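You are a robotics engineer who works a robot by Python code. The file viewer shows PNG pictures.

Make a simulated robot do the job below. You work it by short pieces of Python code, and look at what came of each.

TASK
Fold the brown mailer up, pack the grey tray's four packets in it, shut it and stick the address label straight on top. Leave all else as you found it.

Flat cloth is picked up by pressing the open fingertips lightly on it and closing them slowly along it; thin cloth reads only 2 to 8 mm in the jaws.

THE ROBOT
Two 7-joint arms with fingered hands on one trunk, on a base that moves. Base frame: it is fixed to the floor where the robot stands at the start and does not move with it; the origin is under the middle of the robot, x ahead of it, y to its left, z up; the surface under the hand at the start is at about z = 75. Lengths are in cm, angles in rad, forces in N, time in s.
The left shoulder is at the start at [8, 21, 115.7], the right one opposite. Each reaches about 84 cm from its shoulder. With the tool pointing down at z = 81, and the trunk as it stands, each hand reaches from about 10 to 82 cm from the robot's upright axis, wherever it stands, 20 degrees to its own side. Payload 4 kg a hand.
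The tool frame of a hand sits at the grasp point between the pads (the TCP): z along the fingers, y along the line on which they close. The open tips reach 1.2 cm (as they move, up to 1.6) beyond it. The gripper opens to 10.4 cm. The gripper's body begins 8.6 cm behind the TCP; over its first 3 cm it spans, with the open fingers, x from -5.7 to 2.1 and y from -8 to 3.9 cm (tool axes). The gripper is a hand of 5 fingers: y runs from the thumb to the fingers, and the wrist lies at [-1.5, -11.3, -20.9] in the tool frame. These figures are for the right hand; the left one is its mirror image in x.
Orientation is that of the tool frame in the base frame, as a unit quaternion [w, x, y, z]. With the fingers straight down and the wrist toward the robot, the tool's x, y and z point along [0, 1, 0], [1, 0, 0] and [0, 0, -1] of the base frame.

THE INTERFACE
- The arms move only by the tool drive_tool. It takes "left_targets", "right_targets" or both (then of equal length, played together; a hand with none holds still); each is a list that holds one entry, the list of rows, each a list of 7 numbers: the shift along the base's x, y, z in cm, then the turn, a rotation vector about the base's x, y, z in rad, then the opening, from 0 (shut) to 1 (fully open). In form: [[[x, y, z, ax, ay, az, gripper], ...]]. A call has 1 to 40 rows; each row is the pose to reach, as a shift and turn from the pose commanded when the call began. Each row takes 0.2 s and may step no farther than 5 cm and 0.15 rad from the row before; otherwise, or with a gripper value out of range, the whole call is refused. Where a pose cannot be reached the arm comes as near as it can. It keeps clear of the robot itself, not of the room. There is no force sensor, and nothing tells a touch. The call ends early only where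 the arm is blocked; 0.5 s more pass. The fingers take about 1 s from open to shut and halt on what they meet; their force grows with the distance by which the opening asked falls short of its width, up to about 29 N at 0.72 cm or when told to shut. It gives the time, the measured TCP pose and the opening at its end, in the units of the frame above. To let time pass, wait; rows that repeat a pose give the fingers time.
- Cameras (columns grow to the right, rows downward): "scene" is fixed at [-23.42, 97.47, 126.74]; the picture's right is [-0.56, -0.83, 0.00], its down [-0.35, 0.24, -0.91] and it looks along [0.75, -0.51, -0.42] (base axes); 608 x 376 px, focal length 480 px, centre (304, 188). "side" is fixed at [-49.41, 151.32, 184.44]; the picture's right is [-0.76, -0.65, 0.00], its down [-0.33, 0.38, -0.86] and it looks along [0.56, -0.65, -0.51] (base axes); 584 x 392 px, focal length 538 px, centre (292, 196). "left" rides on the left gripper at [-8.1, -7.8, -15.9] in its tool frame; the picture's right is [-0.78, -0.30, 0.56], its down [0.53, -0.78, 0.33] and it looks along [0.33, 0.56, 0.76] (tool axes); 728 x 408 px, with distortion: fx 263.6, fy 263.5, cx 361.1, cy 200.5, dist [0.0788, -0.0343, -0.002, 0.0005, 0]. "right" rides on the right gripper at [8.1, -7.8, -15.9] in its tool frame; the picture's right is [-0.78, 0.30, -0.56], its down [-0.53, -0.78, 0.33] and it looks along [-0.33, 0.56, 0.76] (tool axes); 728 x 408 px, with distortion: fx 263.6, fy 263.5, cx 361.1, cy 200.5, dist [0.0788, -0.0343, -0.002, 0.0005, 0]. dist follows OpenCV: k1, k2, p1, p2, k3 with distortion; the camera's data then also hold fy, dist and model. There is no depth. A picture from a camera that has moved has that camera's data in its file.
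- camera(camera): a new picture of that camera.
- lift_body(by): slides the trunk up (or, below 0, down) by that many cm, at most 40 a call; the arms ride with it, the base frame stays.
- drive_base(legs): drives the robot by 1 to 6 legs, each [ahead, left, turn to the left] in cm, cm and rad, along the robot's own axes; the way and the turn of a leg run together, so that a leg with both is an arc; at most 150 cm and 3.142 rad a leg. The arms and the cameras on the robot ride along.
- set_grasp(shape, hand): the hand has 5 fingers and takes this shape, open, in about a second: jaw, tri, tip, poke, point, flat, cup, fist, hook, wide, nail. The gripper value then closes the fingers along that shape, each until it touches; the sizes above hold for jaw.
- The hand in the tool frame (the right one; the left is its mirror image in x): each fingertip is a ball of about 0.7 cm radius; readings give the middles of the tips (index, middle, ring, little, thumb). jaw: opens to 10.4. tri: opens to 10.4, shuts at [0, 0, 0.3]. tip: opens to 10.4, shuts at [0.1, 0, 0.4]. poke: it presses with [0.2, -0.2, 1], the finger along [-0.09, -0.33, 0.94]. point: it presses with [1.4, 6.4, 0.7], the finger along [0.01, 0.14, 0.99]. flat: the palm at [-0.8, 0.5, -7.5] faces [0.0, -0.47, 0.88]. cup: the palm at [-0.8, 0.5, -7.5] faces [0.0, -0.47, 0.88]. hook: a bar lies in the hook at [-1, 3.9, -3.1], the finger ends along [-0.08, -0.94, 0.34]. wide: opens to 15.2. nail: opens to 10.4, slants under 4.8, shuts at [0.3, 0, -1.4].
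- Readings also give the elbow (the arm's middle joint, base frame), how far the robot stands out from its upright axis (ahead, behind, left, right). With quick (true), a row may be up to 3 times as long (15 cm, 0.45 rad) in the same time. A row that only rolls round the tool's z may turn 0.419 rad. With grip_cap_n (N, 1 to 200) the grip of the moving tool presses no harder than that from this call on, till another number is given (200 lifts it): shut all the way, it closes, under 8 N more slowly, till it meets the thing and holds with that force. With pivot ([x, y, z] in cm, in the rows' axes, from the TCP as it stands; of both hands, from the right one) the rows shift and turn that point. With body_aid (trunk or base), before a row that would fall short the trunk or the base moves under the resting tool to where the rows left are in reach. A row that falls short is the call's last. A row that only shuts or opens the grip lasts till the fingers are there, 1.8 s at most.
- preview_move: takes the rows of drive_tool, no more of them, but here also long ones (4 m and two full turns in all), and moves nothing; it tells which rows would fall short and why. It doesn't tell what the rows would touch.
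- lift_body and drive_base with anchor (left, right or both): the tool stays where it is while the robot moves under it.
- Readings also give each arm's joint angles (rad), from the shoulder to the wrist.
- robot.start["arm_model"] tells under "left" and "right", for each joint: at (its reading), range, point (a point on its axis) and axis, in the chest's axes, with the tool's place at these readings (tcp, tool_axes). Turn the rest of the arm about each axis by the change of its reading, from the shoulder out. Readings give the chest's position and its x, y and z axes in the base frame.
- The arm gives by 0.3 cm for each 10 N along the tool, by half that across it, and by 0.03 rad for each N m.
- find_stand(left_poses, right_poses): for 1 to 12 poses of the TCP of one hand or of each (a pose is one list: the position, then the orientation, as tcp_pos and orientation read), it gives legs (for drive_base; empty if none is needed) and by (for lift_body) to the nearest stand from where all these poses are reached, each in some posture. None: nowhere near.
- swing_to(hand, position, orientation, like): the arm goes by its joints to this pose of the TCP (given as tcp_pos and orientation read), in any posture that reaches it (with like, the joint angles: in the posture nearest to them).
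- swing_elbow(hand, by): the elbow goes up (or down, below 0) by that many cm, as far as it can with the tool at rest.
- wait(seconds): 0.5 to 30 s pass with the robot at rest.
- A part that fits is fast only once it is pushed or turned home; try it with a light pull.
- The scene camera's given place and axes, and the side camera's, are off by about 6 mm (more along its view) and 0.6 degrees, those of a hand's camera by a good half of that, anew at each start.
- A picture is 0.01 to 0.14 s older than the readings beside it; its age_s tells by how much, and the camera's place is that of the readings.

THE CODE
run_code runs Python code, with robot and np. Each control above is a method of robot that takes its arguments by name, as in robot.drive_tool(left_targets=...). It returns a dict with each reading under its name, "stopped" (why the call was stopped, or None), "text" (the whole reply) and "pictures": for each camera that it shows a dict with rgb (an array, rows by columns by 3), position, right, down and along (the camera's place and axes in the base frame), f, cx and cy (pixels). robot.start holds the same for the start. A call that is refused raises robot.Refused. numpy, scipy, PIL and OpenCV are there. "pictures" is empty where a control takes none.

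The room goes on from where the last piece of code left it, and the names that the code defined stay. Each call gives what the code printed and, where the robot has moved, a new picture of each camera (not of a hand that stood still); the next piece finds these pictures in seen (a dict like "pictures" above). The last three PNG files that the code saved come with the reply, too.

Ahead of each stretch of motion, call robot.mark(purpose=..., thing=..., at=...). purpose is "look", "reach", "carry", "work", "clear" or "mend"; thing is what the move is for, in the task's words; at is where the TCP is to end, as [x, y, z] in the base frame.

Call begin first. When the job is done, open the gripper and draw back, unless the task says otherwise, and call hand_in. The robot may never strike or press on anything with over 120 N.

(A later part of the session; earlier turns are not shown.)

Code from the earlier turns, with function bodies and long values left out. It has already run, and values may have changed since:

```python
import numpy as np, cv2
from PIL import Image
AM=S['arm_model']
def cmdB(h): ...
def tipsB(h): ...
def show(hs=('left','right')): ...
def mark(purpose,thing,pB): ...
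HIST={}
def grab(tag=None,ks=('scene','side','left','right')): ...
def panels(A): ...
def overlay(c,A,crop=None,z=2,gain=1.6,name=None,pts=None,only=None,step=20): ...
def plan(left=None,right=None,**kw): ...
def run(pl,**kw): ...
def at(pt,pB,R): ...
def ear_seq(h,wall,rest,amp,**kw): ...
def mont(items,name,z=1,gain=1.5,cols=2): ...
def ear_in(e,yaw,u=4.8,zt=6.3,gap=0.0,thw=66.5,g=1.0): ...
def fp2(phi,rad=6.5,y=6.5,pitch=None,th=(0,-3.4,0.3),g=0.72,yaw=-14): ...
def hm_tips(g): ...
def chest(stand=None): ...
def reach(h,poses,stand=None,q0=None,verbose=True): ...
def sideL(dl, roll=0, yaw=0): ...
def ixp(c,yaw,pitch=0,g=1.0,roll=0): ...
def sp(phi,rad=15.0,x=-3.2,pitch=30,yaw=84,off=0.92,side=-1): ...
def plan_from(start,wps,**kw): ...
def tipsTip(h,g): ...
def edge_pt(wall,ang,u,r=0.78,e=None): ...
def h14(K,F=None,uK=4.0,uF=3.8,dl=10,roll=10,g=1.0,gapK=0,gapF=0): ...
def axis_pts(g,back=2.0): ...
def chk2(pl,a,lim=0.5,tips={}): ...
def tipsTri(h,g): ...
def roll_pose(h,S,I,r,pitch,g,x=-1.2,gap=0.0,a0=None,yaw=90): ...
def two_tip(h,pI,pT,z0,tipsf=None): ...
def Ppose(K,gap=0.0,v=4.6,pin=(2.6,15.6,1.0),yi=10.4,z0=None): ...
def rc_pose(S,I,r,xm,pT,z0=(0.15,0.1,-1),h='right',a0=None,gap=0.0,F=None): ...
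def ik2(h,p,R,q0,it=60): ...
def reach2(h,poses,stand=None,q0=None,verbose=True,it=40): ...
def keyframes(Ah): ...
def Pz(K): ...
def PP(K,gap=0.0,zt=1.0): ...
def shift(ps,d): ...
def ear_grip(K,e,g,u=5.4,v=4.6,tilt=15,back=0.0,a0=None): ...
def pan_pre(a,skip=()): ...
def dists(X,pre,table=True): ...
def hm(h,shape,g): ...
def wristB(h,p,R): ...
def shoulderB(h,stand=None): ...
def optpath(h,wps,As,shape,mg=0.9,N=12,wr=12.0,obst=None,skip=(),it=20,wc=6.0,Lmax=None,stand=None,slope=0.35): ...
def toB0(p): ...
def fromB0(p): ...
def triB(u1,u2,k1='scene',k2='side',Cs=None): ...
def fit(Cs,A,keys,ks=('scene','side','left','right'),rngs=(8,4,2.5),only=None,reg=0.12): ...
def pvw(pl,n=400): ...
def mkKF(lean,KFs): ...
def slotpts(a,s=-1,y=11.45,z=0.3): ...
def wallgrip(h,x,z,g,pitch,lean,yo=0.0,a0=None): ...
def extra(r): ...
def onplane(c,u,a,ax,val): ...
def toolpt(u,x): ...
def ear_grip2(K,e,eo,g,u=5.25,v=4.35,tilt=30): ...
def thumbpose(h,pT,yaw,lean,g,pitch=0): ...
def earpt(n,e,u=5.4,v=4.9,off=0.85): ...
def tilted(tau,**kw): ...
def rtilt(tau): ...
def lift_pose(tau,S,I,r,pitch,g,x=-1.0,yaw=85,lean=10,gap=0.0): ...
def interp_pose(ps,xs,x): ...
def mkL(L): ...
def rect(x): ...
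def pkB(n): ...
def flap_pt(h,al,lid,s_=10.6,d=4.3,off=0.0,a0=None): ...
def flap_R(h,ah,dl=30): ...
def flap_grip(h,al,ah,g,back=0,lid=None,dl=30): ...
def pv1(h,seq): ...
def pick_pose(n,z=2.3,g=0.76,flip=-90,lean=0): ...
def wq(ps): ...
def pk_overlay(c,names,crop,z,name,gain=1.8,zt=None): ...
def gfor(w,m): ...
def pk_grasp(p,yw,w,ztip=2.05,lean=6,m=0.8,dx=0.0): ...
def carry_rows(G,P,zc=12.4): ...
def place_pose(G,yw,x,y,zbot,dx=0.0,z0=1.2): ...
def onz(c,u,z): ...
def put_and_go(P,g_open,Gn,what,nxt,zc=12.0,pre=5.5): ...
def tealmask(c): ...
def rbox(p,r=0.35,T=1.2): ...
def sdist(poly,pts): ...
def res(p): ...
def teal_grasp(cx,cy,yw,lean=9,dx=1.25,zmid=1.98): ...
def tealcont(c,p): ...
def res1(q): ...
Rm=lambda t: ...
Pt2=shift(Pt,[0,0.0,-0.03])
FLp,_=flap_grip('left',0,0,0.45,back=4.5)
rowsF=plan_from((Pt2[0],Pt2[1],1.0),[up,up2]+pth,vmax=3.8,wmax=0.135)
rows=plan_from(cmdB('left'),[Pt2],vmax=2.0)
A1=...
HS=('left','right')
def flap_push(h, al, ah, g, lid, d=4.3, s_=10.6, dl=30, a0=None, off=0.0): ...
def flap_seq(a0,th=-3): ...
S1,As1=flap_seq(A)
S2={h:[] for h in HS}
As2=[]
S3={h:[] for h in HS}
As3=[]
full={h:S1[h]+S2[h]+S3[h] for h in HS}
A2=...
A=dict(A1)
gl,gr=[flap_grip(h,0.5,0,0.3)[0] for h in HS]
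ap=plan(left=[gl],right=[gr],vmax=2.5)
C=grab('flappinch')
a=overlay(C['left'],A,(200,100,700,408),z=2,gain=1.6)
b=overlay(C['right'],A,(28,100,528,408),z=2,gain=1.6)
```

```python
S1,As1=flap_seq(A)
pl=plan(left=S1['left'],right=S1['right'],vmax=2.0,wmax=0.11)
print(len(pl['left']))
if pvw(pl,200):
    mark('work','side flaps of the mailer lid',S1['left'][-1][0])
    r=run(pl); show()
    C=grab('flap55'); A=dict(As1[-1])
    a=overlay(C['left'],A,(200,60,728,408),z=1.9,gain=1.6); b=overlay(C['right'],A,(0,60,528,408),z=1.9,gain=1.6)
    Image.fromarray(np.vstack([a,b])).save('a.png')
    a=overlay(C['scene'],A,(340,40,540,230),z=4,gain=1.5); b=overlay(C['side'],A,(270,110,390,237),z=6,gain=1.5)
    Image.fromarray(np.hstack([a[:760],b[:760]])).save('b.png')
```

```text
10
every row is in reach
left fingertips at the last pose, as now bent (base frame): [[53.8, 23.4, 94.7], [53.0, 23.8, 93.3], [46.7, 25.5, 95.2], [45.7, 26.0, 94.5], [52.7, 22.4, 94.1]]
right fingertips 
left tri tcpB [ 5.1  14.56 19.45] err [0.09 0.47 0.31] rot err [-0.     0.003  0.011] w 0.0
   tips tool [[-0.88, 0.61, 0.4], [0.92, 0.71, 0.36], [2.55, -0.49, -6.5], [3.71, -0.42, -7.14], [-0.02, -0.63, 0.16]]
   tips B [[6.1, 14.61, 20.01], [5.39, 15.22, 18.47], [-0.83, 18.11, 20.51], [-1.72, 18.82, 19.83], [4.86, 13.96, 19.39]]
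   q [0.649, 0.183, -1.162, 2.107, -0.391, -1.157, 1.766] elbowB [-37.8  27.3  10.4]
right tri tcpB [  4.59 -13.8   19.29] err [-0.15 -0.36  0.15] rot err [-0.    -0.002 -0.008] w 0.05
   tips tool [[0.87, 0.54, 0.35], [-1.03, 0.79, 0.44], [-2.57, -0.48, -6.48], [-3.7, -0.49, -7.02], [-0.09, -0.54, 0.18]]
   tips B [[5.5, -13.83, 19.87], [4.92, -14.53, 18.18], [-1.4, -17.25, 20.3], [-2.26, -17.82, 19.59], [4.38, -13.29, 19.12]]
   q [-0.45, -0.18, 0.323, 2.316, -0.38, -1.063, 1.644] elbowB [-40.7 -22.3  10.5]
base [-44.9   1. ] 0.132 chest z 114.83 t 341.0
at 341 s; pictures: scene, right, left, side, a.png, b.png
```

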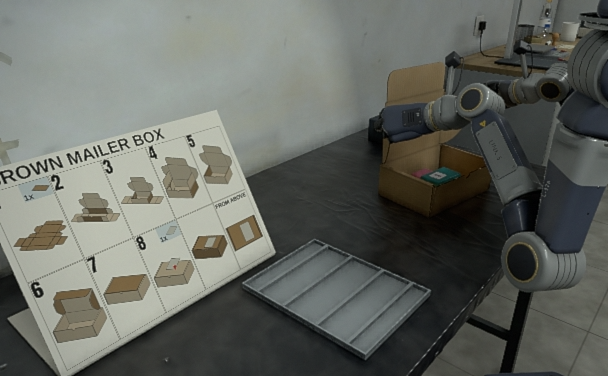

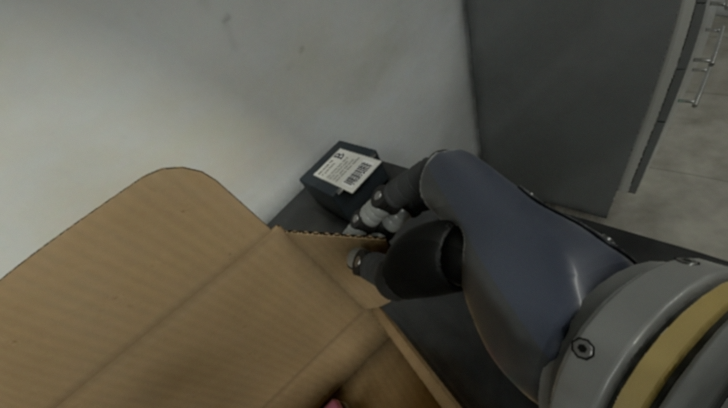

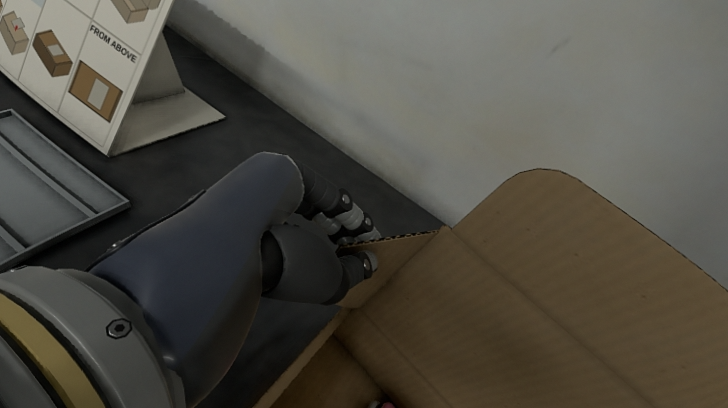

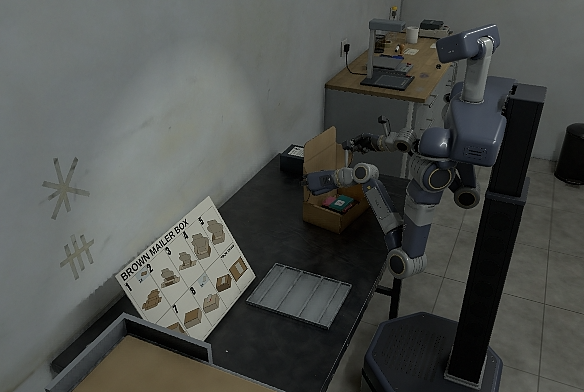

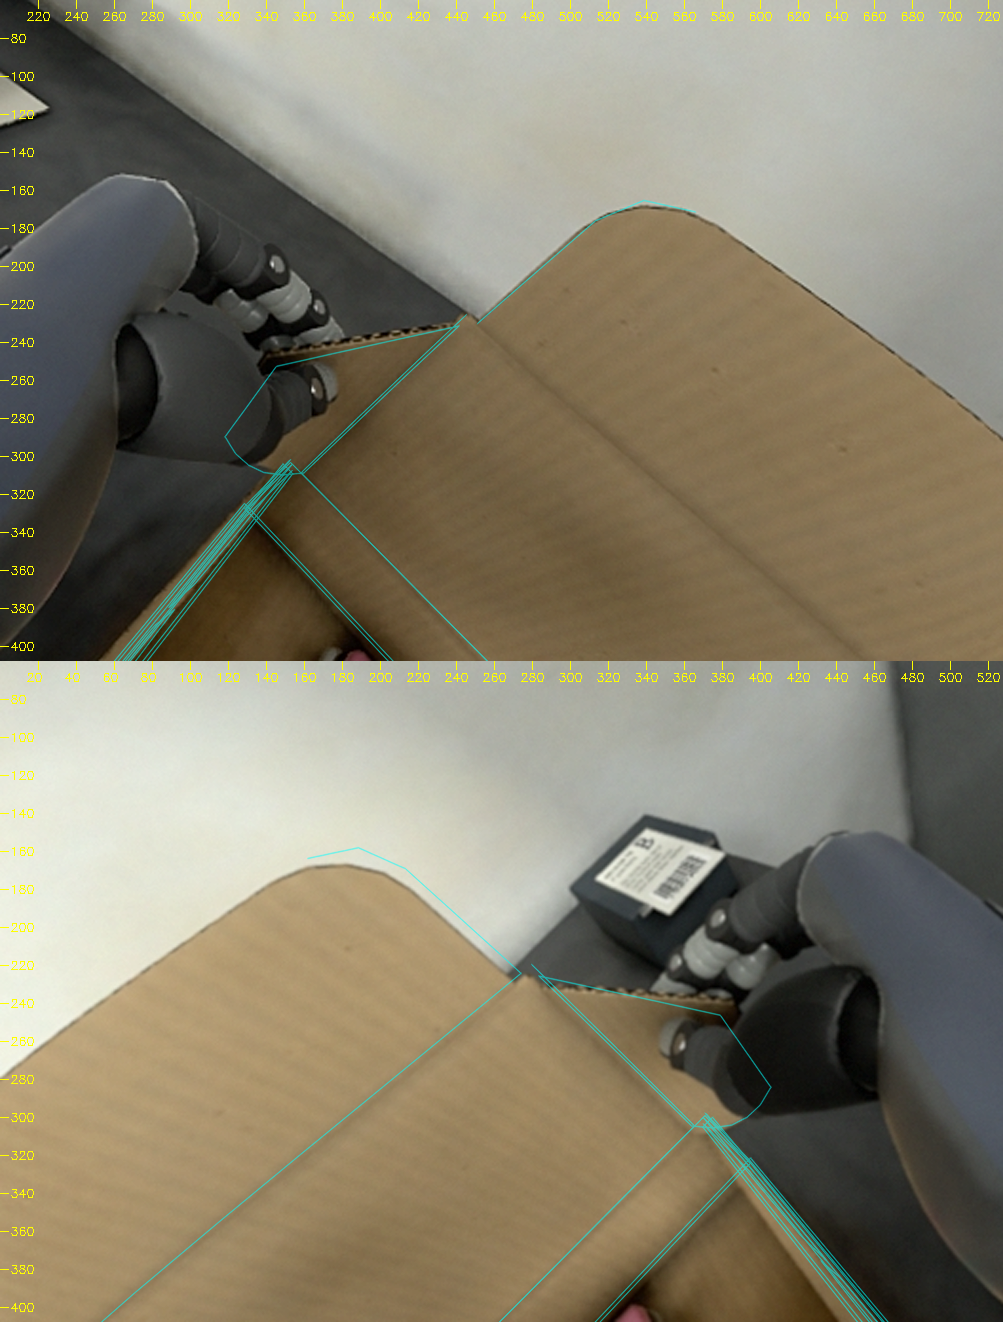

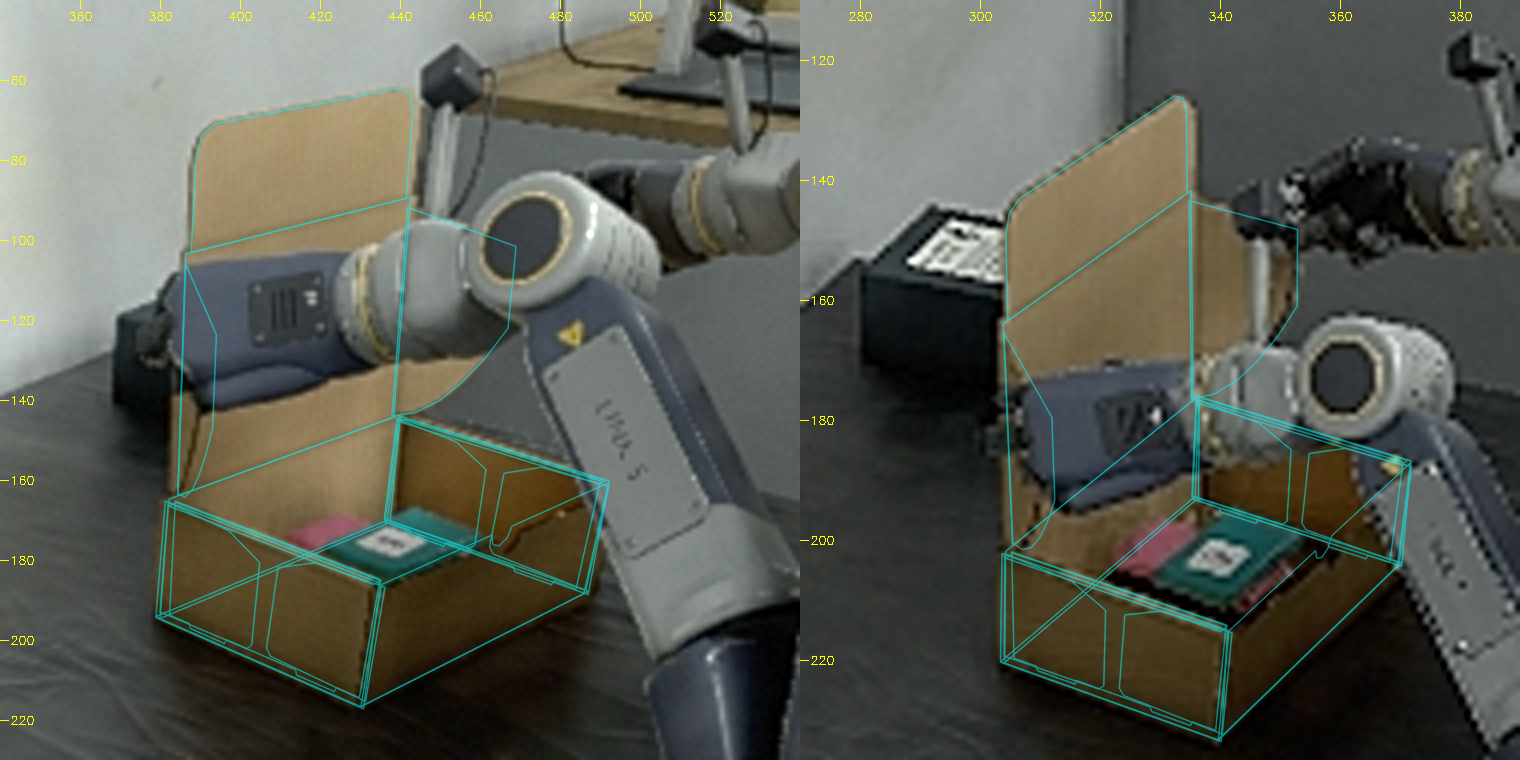

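```python
A1=fit(C,dict(A,flL=50,flR=50),['dx','dy','yaw','lid','flL','flR','tuck'],rngs=(4,2.5),only=['lid','flL','flR','tuck','SL','SR','floor'])
A=dict(A,dx=0.26,dy=0.37)
S2={h:[] for h in HS}; As2=[]
for al,ah in((62,59),(70,63)):
    for h in HS:
        c_,a_=flap_pt(h,al,-3,d=4.25); R=flap_R(h,ah); S2[h].append((at([0,0,0.4],c_,R),R,0.0))
    As2.append(dict(A,lid=-3,flL=al,flR=al))
for t in np.linspace(0,1,7)[1:]:
    g=0.5*t; al=70+33*t; ah=63-21*t; d=4.25-0.5*t
    for h in HS: S2[h].append(flap_push(h,al,ah,g,-3,d,off=-0.1)[0])
    As2.append(dict(A,lid=-3,flL=al,flR=al))
S3={h:[] for h in HS}; As3=[]
for th in np.linspace(-3,54,11)[1:]:
    al=103-5*min(1,max(0,(th-20)/30))
    for h in HS: S3[h].append(flap_push(h,al,42,0.5,th,3.75,off=-0.1)[0])
    As3.append(dict(A,lid=th,flL=al,flR=al))
full={h:S2[h]+S3[h] for h in HS}
chk2(full,As2+As3,0.9,{'left':tipsTri,'right':tipsTri})
print([np.round(wristB('left',*p[:2])-wristB('right',*q[:2]),1)[1] for p,q in zip(full['left'],full['right'])])
pvw(full,300)
```

```text
{'dx': 0.27, 'dy': 0.72, 'yaw': -1.95, 'lid': -1.84, 'flL': 53.12, 'flR': 43.69, 'tuck': -1.42} {'scene': (154, 0.51), 'side': (159, 0.41), 'left': (63, 0.55), 'right': (56, 0.93)}
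0  L[4.8, 13.6, 19.2] ixT-flL:-0.2 thT-flL:-0.2 mdT-flL:-0.1 thM-flL:0.1 thP-flL:0.3 ixM-flL:0.5 mdM-flL:0.6 R[4.5, -12.9, 19.2] ixT-flR:-0.2 thT-flR:-0.2 mdT-flR:-0.1 thM-flR:0.1 thP-flR:0.3 ixM-flR:0.5 mdM-flR:0.6
1  L[4.5, 13.0, 19.2] ixT-flL:-0.2 thT-flL:-0.2 mdT-flL:-0.1 thM-flL:0.0 thP-flL:0.1 ixM-flL:0.5 mdM-flL:0.7 R[4.3, -12.4, 19.2] ixT-flR:-0.2 thT-flR:-0.2 mdT-flR:-0.1 thM-flR:0.0 thP-flR:0.1 ixM-flR:0.5 mdM-flR:0.7
2  L[4.1, 12.5, 19.2] ixT-flL:-0.1 mdT-flL:0.2 thP-flL:0.3 thM-flL:0.4 thT-flL:0.4 ixM-flL:0.8 R[3.9, -11.9, 19.2] ixT-flR:-0.1 mdT-flR:0.2 thP-flR:0.3 thM-flR:0.4 thT-flR:0.4 ixM-flR:0.8
3  L[3.8, 11.9, 19.2] ixT-flL:-0.1 mdT-flL:0.3 thP-flL:0.5 thM-flL:0.8 ixM-flL:0.8 R[3.5, -11.2, 19.2] ixT-flR:-0.1 mdT-flR:0.3 thP-flR:0.5 thM-flR:0.8 ixM-flR:0.8
4  L[3.4, 11.3, 19.2] ixT-flL:-0.1 mdT-flL:0.4 ixM-flL:0.8 thP-flL:0.9 R[3.2, -10.6, 19.2] ixT-flR:-0.1 mdT-flR:0.4 ixM-flR:0.8 thP-flR:0.9
5  L[3.0, 10.7, 19.2] ixT-flL:-0.1 mdT-flL:0.5 ixM-flL:0.9 R[2.8, -10.1, 19.2] ixT-flR:-0.1 mdT-flR:0.5 ixM-flR:0.9
6  L[2.6, 10.2, 19.2] ixT-flL:-0.1 mdT-flL:0.6 ixM-flL:0.9 R[2.4, -9.5, 19.2] ixT-flR:-0.1 mdT-flR:0.6 ixM-flR:0.9
7  L[2.2, 9.7, 19.2] ixT-flL:-0.1 mdT-flL:0.6 ixM-flL:0.9 R[2.0, -9.0, 19.2] ixT-flR:-0.1 mdT-flR:0.6 ixM-flR:0.9
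8  L[1.2, 9.8, 18.8] ixT-flL:-0.1 mdT-flL:0.7 ixM-flL:0.8 R[1.0, -9.0, 18.8] ixT-flR:-0.1 mdT-flR:0.7 ixM-flR:0.8
9  L[0.1, 9.8, 18.3] ixT-flL:-0.1 mdT-flL:0.7 ixM-flL:0.8 R[-0.0, -9.0, 18.3] ixT-flR:-0.1 mdT-flR:0.7 ixM-flR:0.8
10  L[-0.8, 9.8, 17.7] ixT-flL:-0.1 mdT-flL:0.7 ixM-flL:0.8 R[-1.0, -9.1, 17.7] ixT-flR:-0.1 mdT-flR:0.7 ixM-flR:0.8
11  L[-1.7, 9.8, 17.1] ixT-flL:-0.1 mdT-flL:0.8 ixM-flL:0.8 R[-1.9, -9.1, 17.1] ixT-flR:-0.1 mdT-flR:0.8 ixM-flR:0.8
12  L[-2.5, 9.9, 16.3] ixT-flL:-0.1 mdT-flL:0.8 ixM-flL:0.8 R[-2.7, -9.1, 16.3] ixT-flR:-0.1 mdT-flR:0.8 ixM-flR:0.8
13  L[-3.3, 10.0, 15.5] ixT-flL:-0.1 mdT-flL:0.8 ixM-flL:0.8 R[-3.5, -9.2, 15.5] ixT-flR:-0.1 mdT-flR:0.8 ixM-flR:0.8
14  L[-3.9, 10.1, 14.6] ixT-flL:-0.1 mdT-flL:0.8 ixM-flL:0.8 R[-4.1, -9.2, 14.6] ixT-flR:-0.1 mdT-flR:0.8 ixM-flR:0.8
15  L[-4.5, 10.1, 13.6] ixT-flL:-0.1 mdT-flL:0.8 ixM-flL:0.8 R[-4.7, -9.3, 13.6] ixT-flR:-0.1 mdT-flR:0.8 ixM-flR:0.8
16  L[-5.0, 10.2, 12.6] ixT-flL:-0.1 mdT-flL:0.7 ixM-flL:0.8 R[-5.2, -9.3, 12.6] ixT-flR:-0.1 mdT-flR:0.7 ixM-flR:0.8
17  L[-5.3, 10.2, 11.6] ixT-flL:-0.1 mdT-flL:0.7 ixM-flL:0.8 R[-5.5, -9.4, 11.6] ixT-flR:-0.1 mdT-flR:0.7 ixM-flR:0.8
[np.float64(26.6), np.float64(22.4), np.float64(24.1), np.float64(25.5), np.float64(27.0), np.float64(28.5), np.float64(30.0), np.float64(31.7), np.float64(31.7), np.float64(31.7), np.float64(31.8), np.float64(31.8), np.float64(31.9), np.float64(32.1), np.float64(32.2), np.float64(32.3), np.float64(32.4), np.float64(32.5)]
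every row is in reach
left fingertips at the last pose, as now bent (base frame): [[44.1, 17.9, 87.2], [43.5, 18.5, 85.7], [37.6, 22.0, 87.8], [36.7, 22.8, 87.0], [42.8, 17.4, 86.6]]
right fingertips at the last pose, as now bent (base frame): [[46.4, -1.3, 87.2], [46.0, -2.2, 85.6], [41.2, -7.0, 87
at 341 s; pictures: scene, side
```

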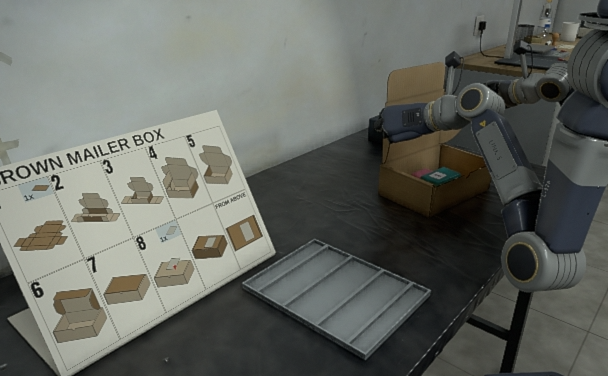

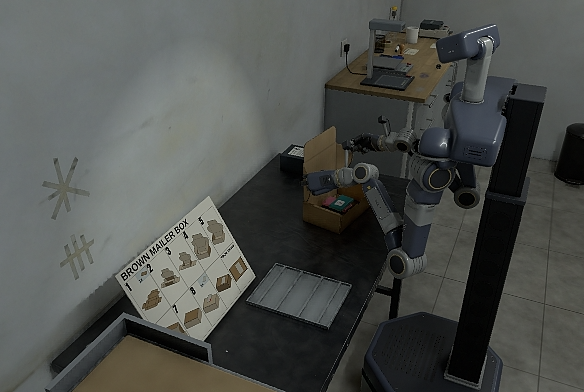

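```python
pl={h:[S2[h][0],S2[h][1]]+S2[h][2:] for h in HS}
mark('work','side flaps of the mailer lid',S2['left'][-1][0])
r=run(pl); show()
C=grab('flap100'); A=dict(As2[-1],flL=98,flR=98)
def looks(A,cl=(200,60,728,408),cr=(0,60,528,408),hs=HS):
    ims=[overlay(C[h],A,cl if h=='left' else cr,z=1.9,gain=1.6) for h in hs]
    w=max(i.shape[1] for i in ims); Image.fromarray(np.vstack([np.pad(i,((0,0),(0,w-i.shape[1]),(0,0))) for i in ims])).save('a.png')
    a=overlay(C['scene'],A,(340,40,540,230),z=4,gain=1.5); b=overlay(C['side'],A,(270,110,390,237),z=6,gain=1.5)
    Image.fromarray(np.hstack([a[:760],b[:760]])).save('b.png')
looks(A)
```

```text
left tri tcpB [ 2.23  9.88 19.4 ] err [0.   0.15 0.22] rot err [ 0.001  0.004 -0.001] w 5.25
   tips tool [[-0.61, 4.03, 0.17], [0.93, 3.35, 0.4], [2.49, -0.67, -5.65], [3.75, -0.76, -6.31], [-0.07, -3.28, 0.29]]
   tips B [[5.56, 12.21, 19.83], [4.66, 12.19, 18.39], [-2.32, 14.05, 20.09], [-3.19, 14.89, 19.33], [-0.04, 7.5, 19.32]]
   q [0.749, 0.052, -1.199, 2.166, -0.171, -1.047, 1.44] elbowB [-40.6  24.6   9.8]
right tri tcpB [ 2.04 -9.19 19.17] err [ 0.01 -0.15 -0.01] rot err [ 0.002  0.004 -0.004] w 5.54
   tips tool [[0.71, 4.17, 0.2], [-0.82, 3.87, 0.27], [-2.52, -0.73, -5.59], [-3.67, -0.75, -6.16], [0.04, -3.4, 0.3]]
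   tips B [[5.46, -11.64, 19.67], [4.76, -11.95, 18.31], [-2.64, -13.17, 19.8], [-3.38, -13.93, 19.09], [-0.26, -6.67, 19.07]]
   q [-0.48, -0.262, 0.339, 2.365, -0.15, -0.981, 1.473] elbowB [-42.4 -23.7  11.3]
base [-44.9   1. ] 0.132 chest z 114.89 t 343.1
at 343 s; pictures: scene, right, left, side, a.png, b.png
```

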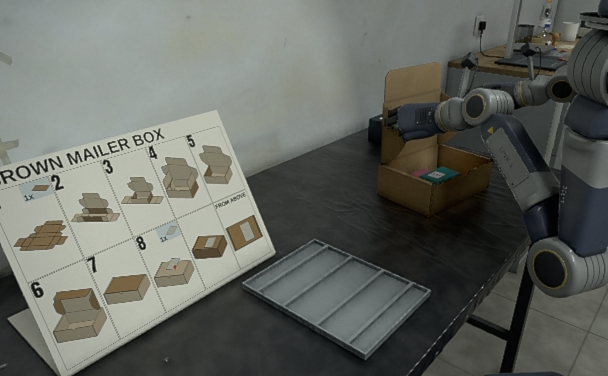

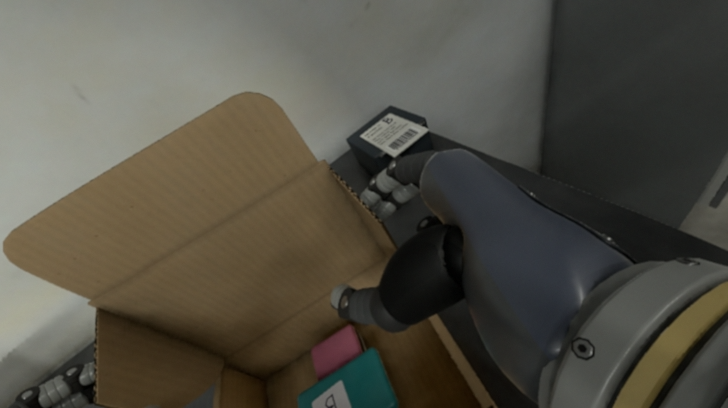

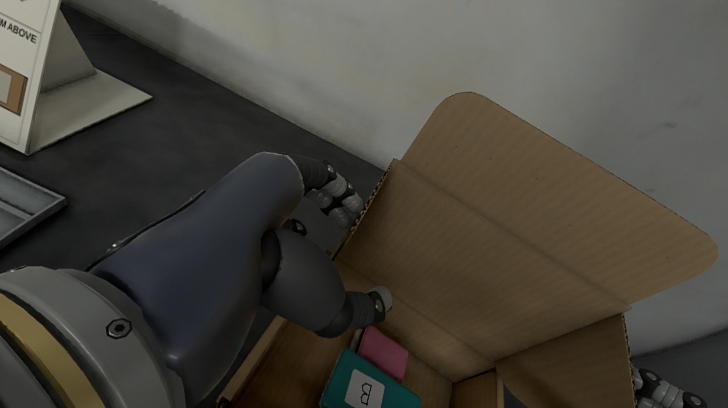

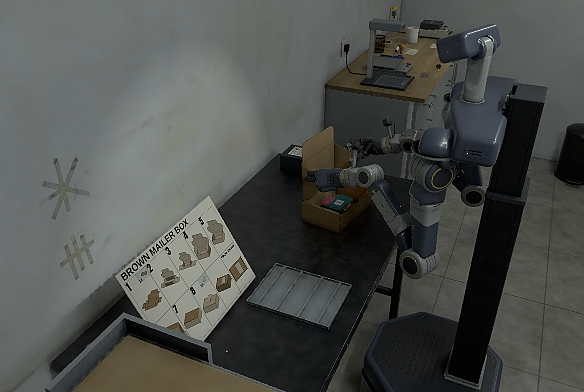

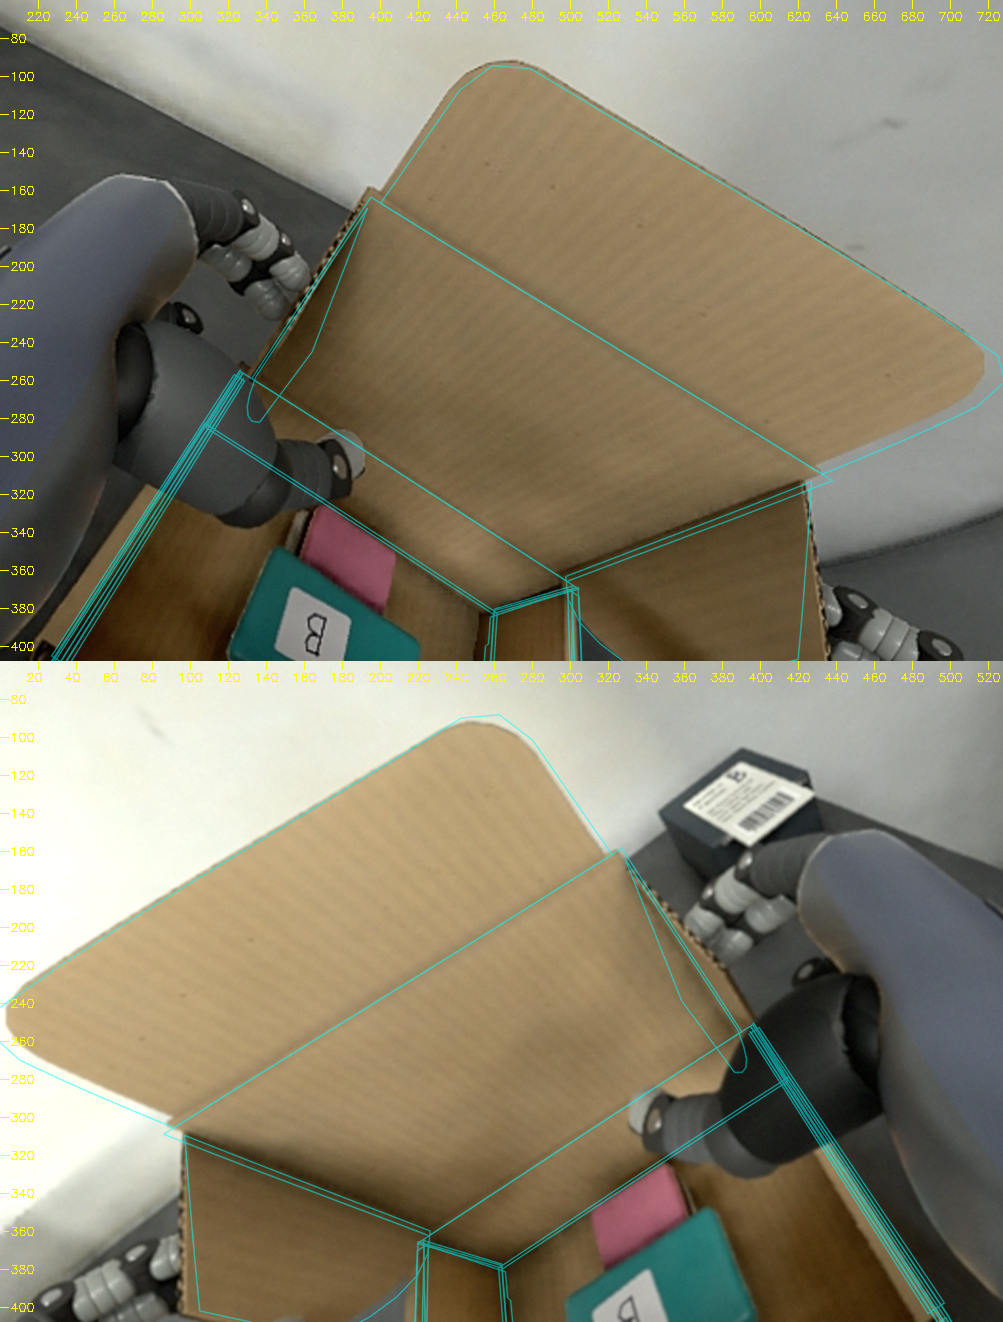

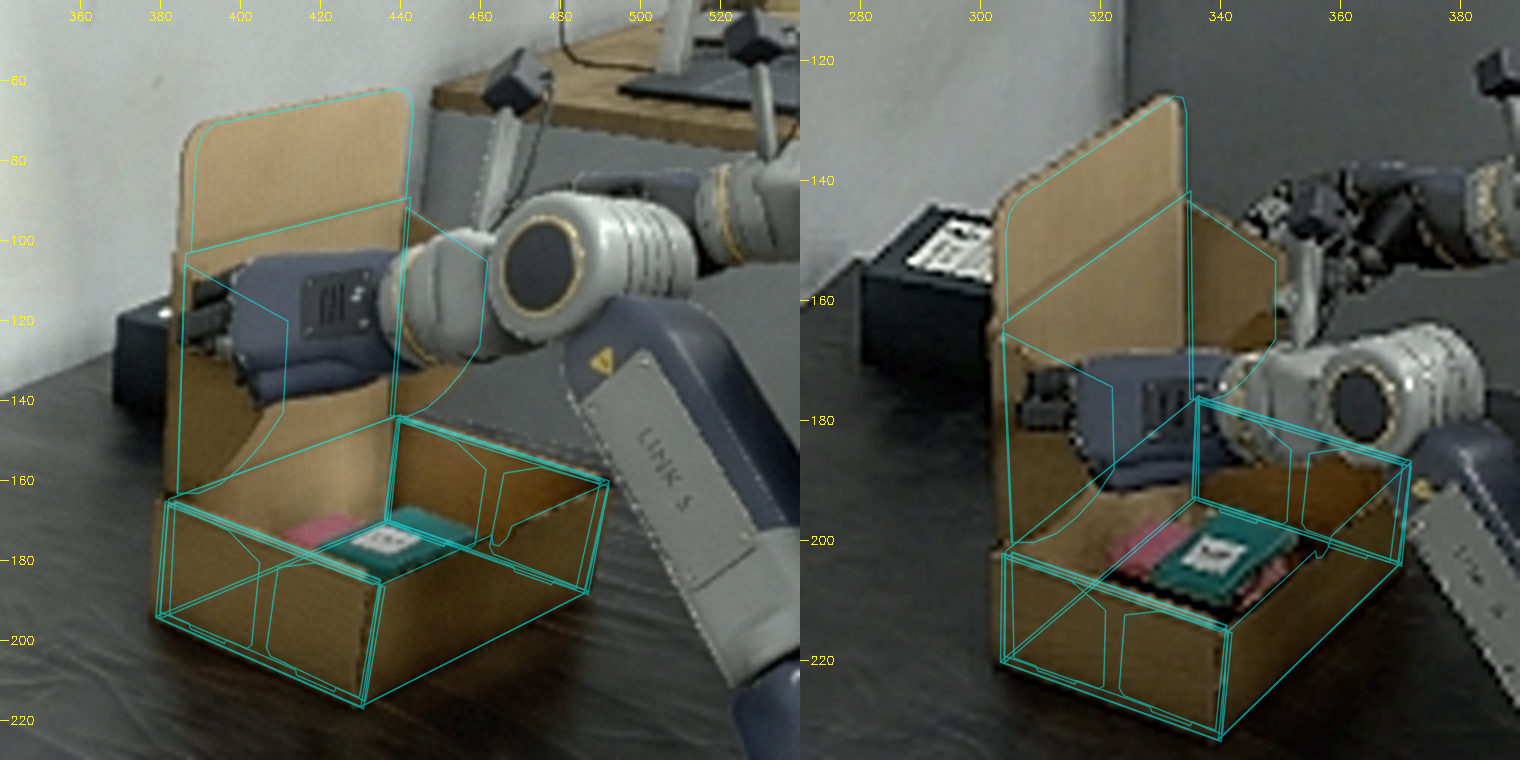

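```python
A1=fit(C,dict(A,flL=90,flR=87,dx=0.7,dy=0.8,yaw=-1.5),['dx','dy','yaw','lid','flL','flR','tuck'],rngs=(5,3,2),only=['lid','flL','flR','tuck','SL','SR','floor'])
A2=fit(C,A1,['dx','dy','yaw','lid','flL','flR','tuck'],ks=('left','right'),rngs=(3,2),only=['lid','flL','flR','tuck','SL','SR','floor'])
looks(A1)
for a_ in (A1,A2):
  for h,n in(('left','flL'),('right','flR')):
    M=panels(a_)[n][1]; Mi=np.linalg.inv(M); q=tipsB(h)[:2]@Mi[:3,:3].T+Mi[:3,3]
    print(h,np.round(np.c_[q[:,0]-15.7,np.abs(q[:,1])-11.1,q[:,2]],2).tolist())
```

```text
{'dx': 0.69, 'dy': 0.78, 'yaw': -1.51, 'lid': -3.0, 'flL': 90.0, 'flR': 87.0, 'tuck': 0.7} {'scene': (143, 0.46), 'side': (184, 0.43), 'left': (79, 0.57), 'right': (78, 0.83)}
{'dx': 0.69, 'dy': 0.78, 'yaw': -1.51, 'lid': -3.0, 'flL': 90.0, 'flR': 87.0, 'tuck': 0.7} {'left': (79, 0.57), 'right': (78, 0.83)}
left [[11.46, 3.91, -0.3], [9.97, 4.71, -0.26]]
right [[11.33, 3.43, -0.86], [9.94, 4.06, -1.15]]
left [[11.46, 3.91, -0.3], [9.97, 4.71, -0.26]]
right [[11.33, 3.43, -0.86], [9.94, 4.06, -1.15]]
at 343 s; pictures: a.png, b.png
```

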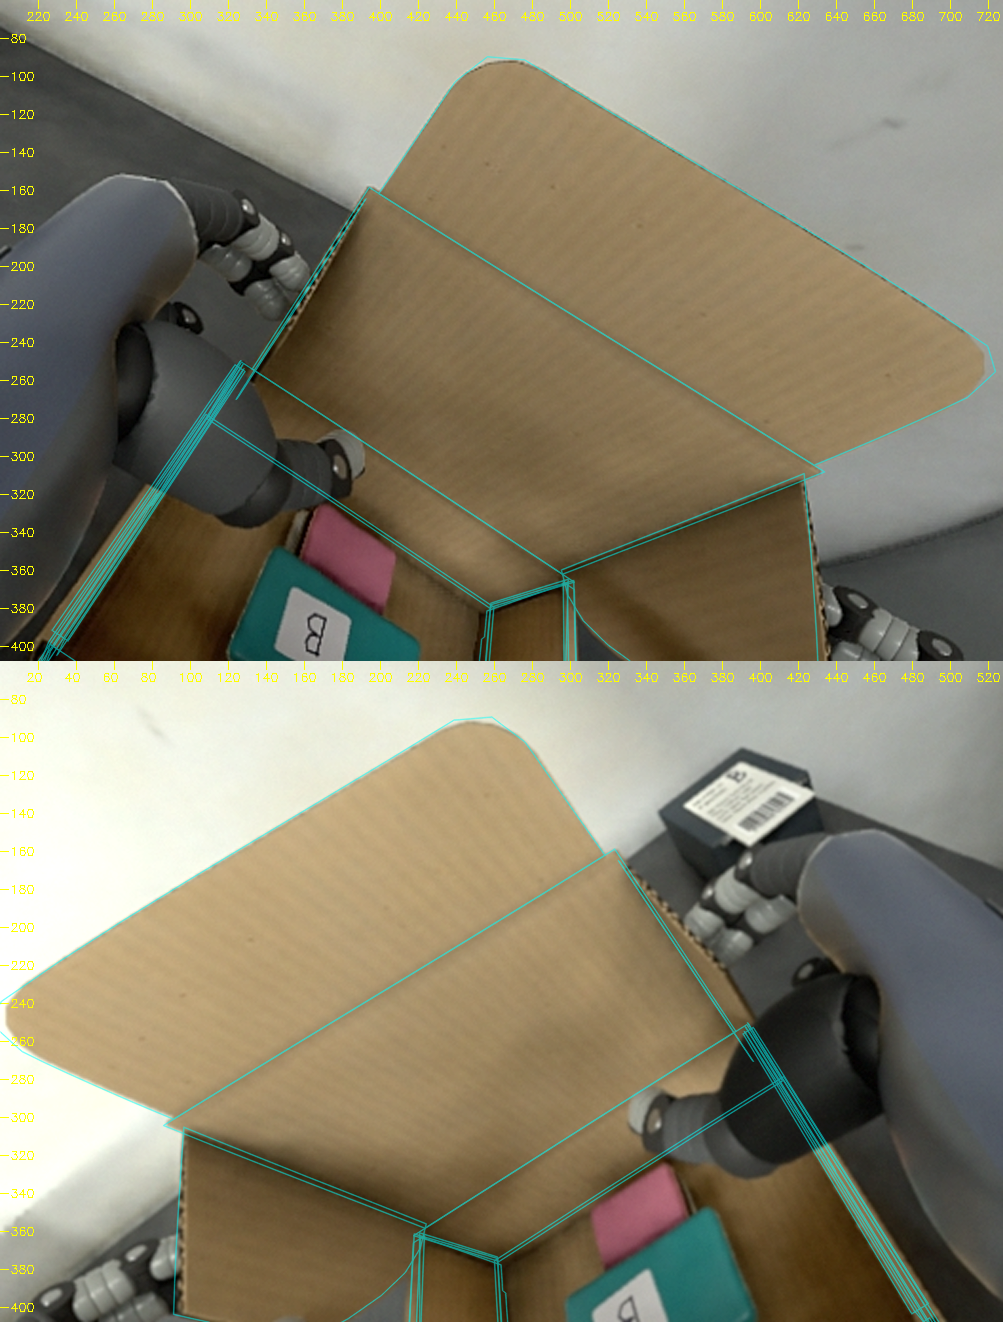

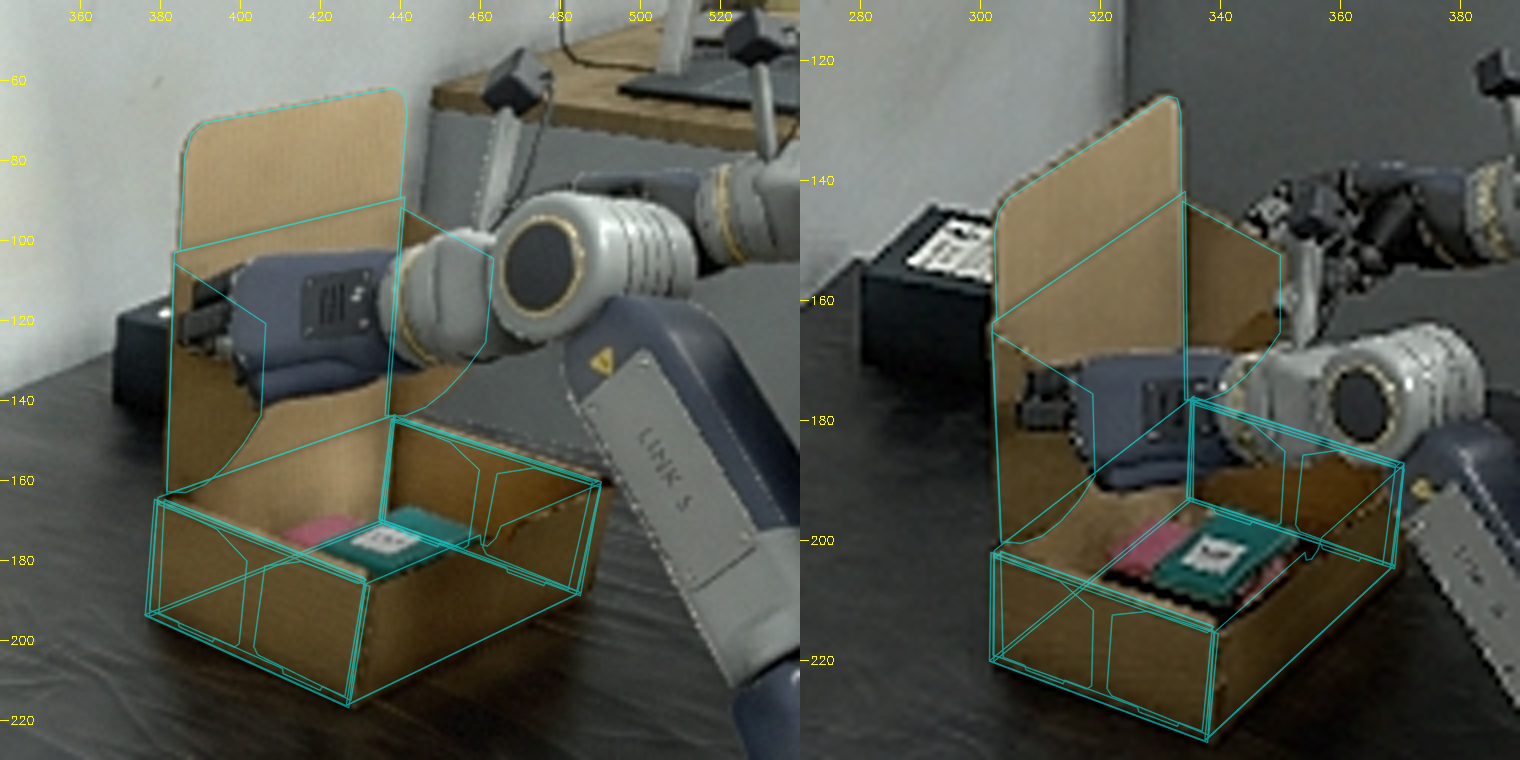

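```python
pl=plan(left=[shift(cmdB('left'),[0,-0.55,0])],right=[shift(cmdB('right'),[-0.1,1.05,0])],vmax=0.6)
r=run(pl); show()
C=grab('flap100b'); A=dict(A1,flL=98,flR=96)
looks(A)
for h,n in(('left','flL'),('right','flR')):
    M=panels(A)[n][1]; Mi=np.linalg.inv(M); q=tipsB(h)[:2]@Mi[:3,:3].T+Mi[:3,3]
    print(h,np.round(np.c_[q[:,0]-15.7,np.abs(q[:,1])-11.1,q[:,2]],2).tolist())
```

```text
left tri tcpB [ 2.3   9.46 19.3 ] err [0.08 0.27 0.12] rot err [0.002 0.007 0.003] w 5.2
   tips tool [[-0.9, 3.35, 0.44], [0.86, 3.27, 0.34], [2.51, -0.67, -5.43], [3.57, -0.93, -6.18], [-0.02, -3.41, 0.25]]
   tips B [[5.37, 11.06, 19.84], [4.65, 11.73, 18.37], [-2.15, 13.47, 19.88], [-3.13, 14.18, 19.34], [-0.1, 7.03, 19.2]]
   q [0.73, 0.059, -1.208, 2.159, -0.201, -1.052, 1.477] elbowB [-40.4  24.7   9.7]
right tri tcpB [ 2.09 -8.34 19.22] err [ 0.15 -0.35  0.04] rot err [ 0.002  0.004 -0.01 ] w 5.37
   tips tool [[0.84, 3.39, 0.4], [-0.91, 3.44, 0.43], [-2.52, -0.73, -5.59], [-3.67, -0.75, -6.16], [0.04, -3.4, 0.3]]
   tips B [[5.09, -10.1, 19.73], [4.54, -10.75, 18.2], [-2.61, -12.29, 19.84], [-3.36, -13.05, 19.13], [-0.2, -5.81, 19.12]]
   q [-0.49, -0.251, 0.298, 2.36, -0.218, -0.995, 1.52] elbowB [-42.2 -23.6  11.2]
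base [-44.9   1. ] 0.132 chest z 114.91 t 344.1
left [[11.47, 4.13, 0.27], [9.96, 4.67, -0.46]]
right [[11.37, 3.8, 0.1], [9.81, 4.17, -0.61]]
at 344 s; pictures: scene, right, left, side, a.png, b.png
```

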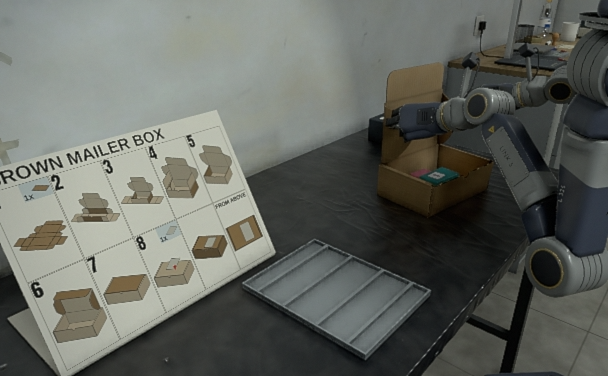

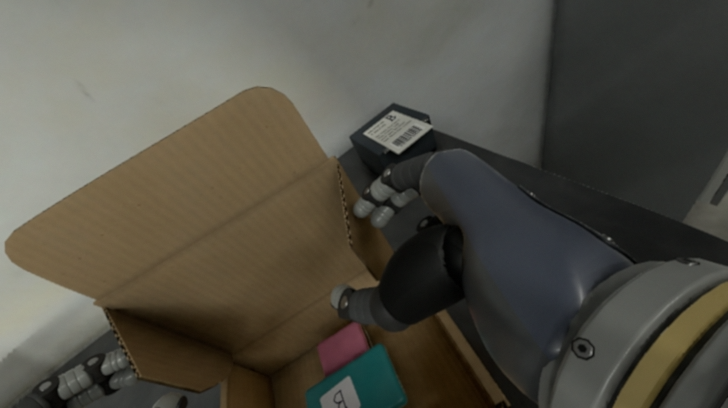

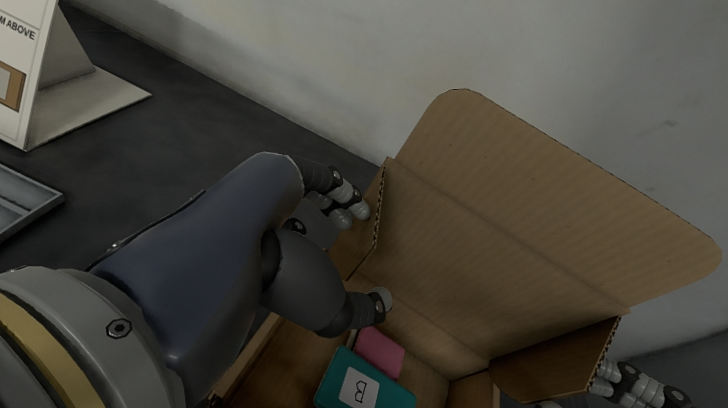

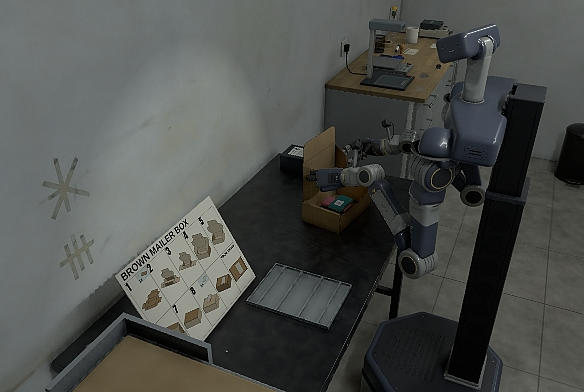

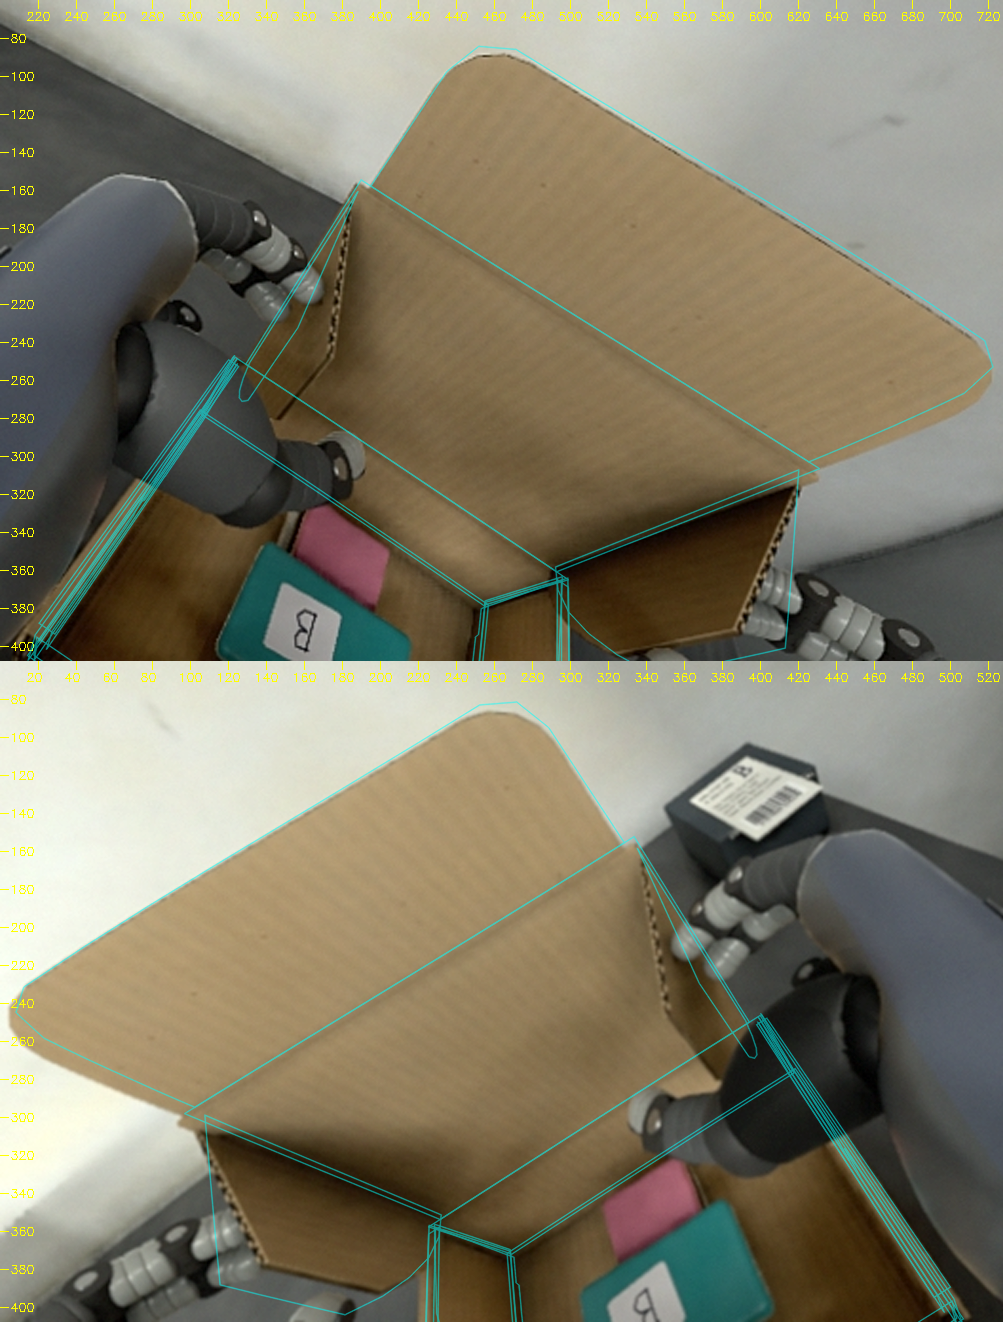

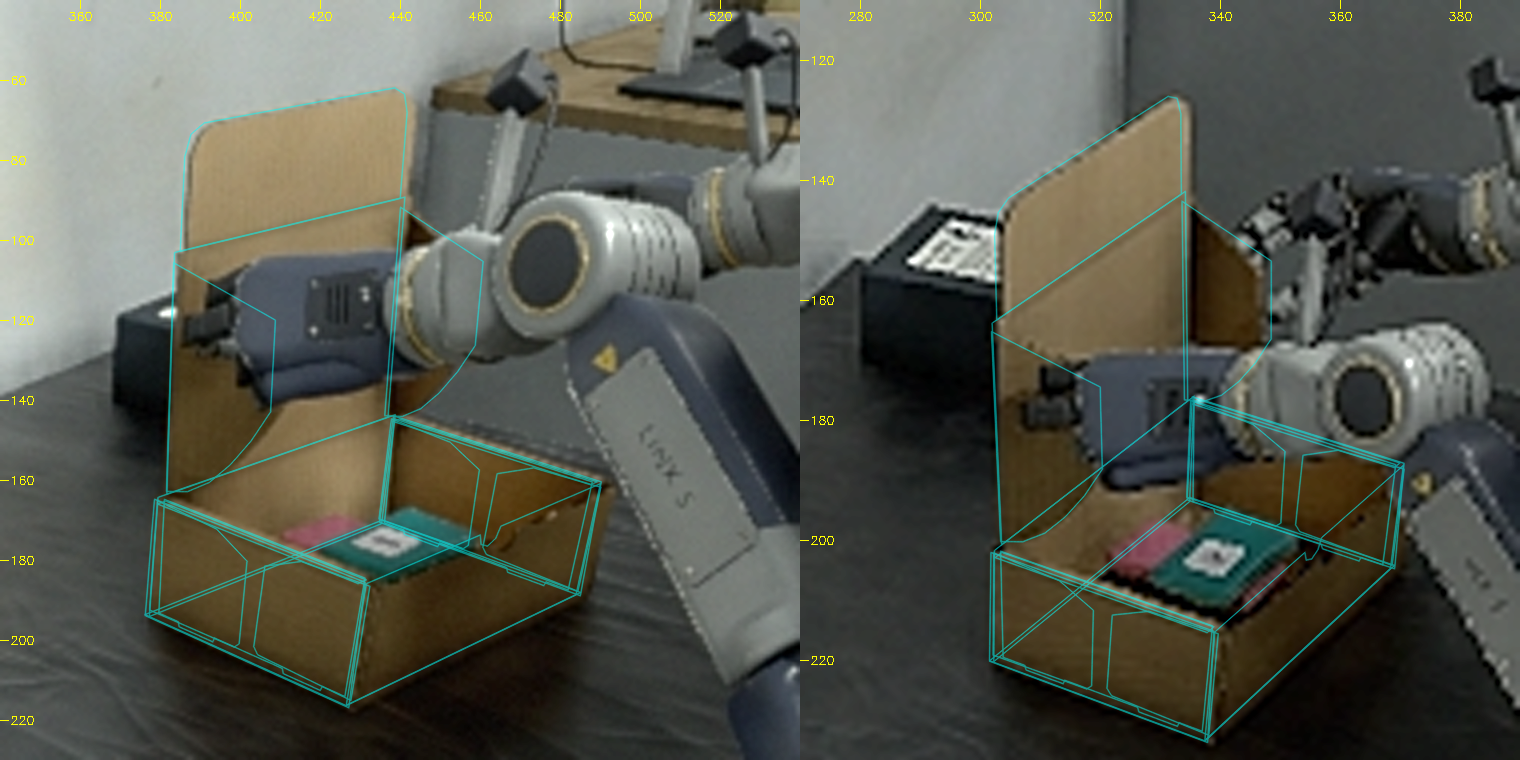

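```python
A1=fit(C,dict(A,flL=111,flR=111,dx=0.6,dy=0.7,yaw=-2,lid=-1.5),['dx','dy','yaw','lid','flL','flR','tuck'],rngs=(5,3,2),only=['lid','flL','flR','tuck','SL','SR','floor'])
A2=fit(C,A1,['dx','dy','yaw','lid','flL','flR','tuck'],ks=('left','right'),rngs=(3,2),only=['lid','flL','flR','tuck','SL','SR','floor'])
looks(A1)
for a_ in (A1,A2):
  for h,n in(('left','flL'),('right','flR')):
    M=panels(a_)[n][1]; Mi=np.linalg.inv(M); q=tipsB(h)[:2]@Mi[:3,:3].T+Mi[:3,3]
    print(h,np.round(np.c_[q[:,0]-15.7,np.abs(q[:,1])-11.1,q[:,2]],2).tolist())
```

```text
{'dx': 0.44, 'dy': 0.83, 'yaw': -1.39, 'lid': -1.8, 'flL': 111.89, 'flR': 107.75, 'tuck': 0.03} {'scene': (178, 0.36), 'side': (182, 0.31), 'left': (79, 0.64), 'right': (82, 0.79)}
{'dx': 0.5, 'dy': 0.9, 'yaw': -1.67, 'lid': -1.54, 'flL': 111.81, 'flR': 107.7, 'tuck': 0.14} {'left': (79, 0.57), 'right': (80, 0.61)}
left [[11.56, 3.58, -0.48], [10.06, 3.96, -1.34]]
right [[11.46, 3.25, -0.59], [9.91, 3.5, -1.36]]
left [[11.57, 3.66, -0.45], [10.08, 4.04, -1.31]]
right [[11.47, 3.19, -0.61], [9.93, 3.44, -1.39]]
at 344 s; pictures: a.png, b.png
```

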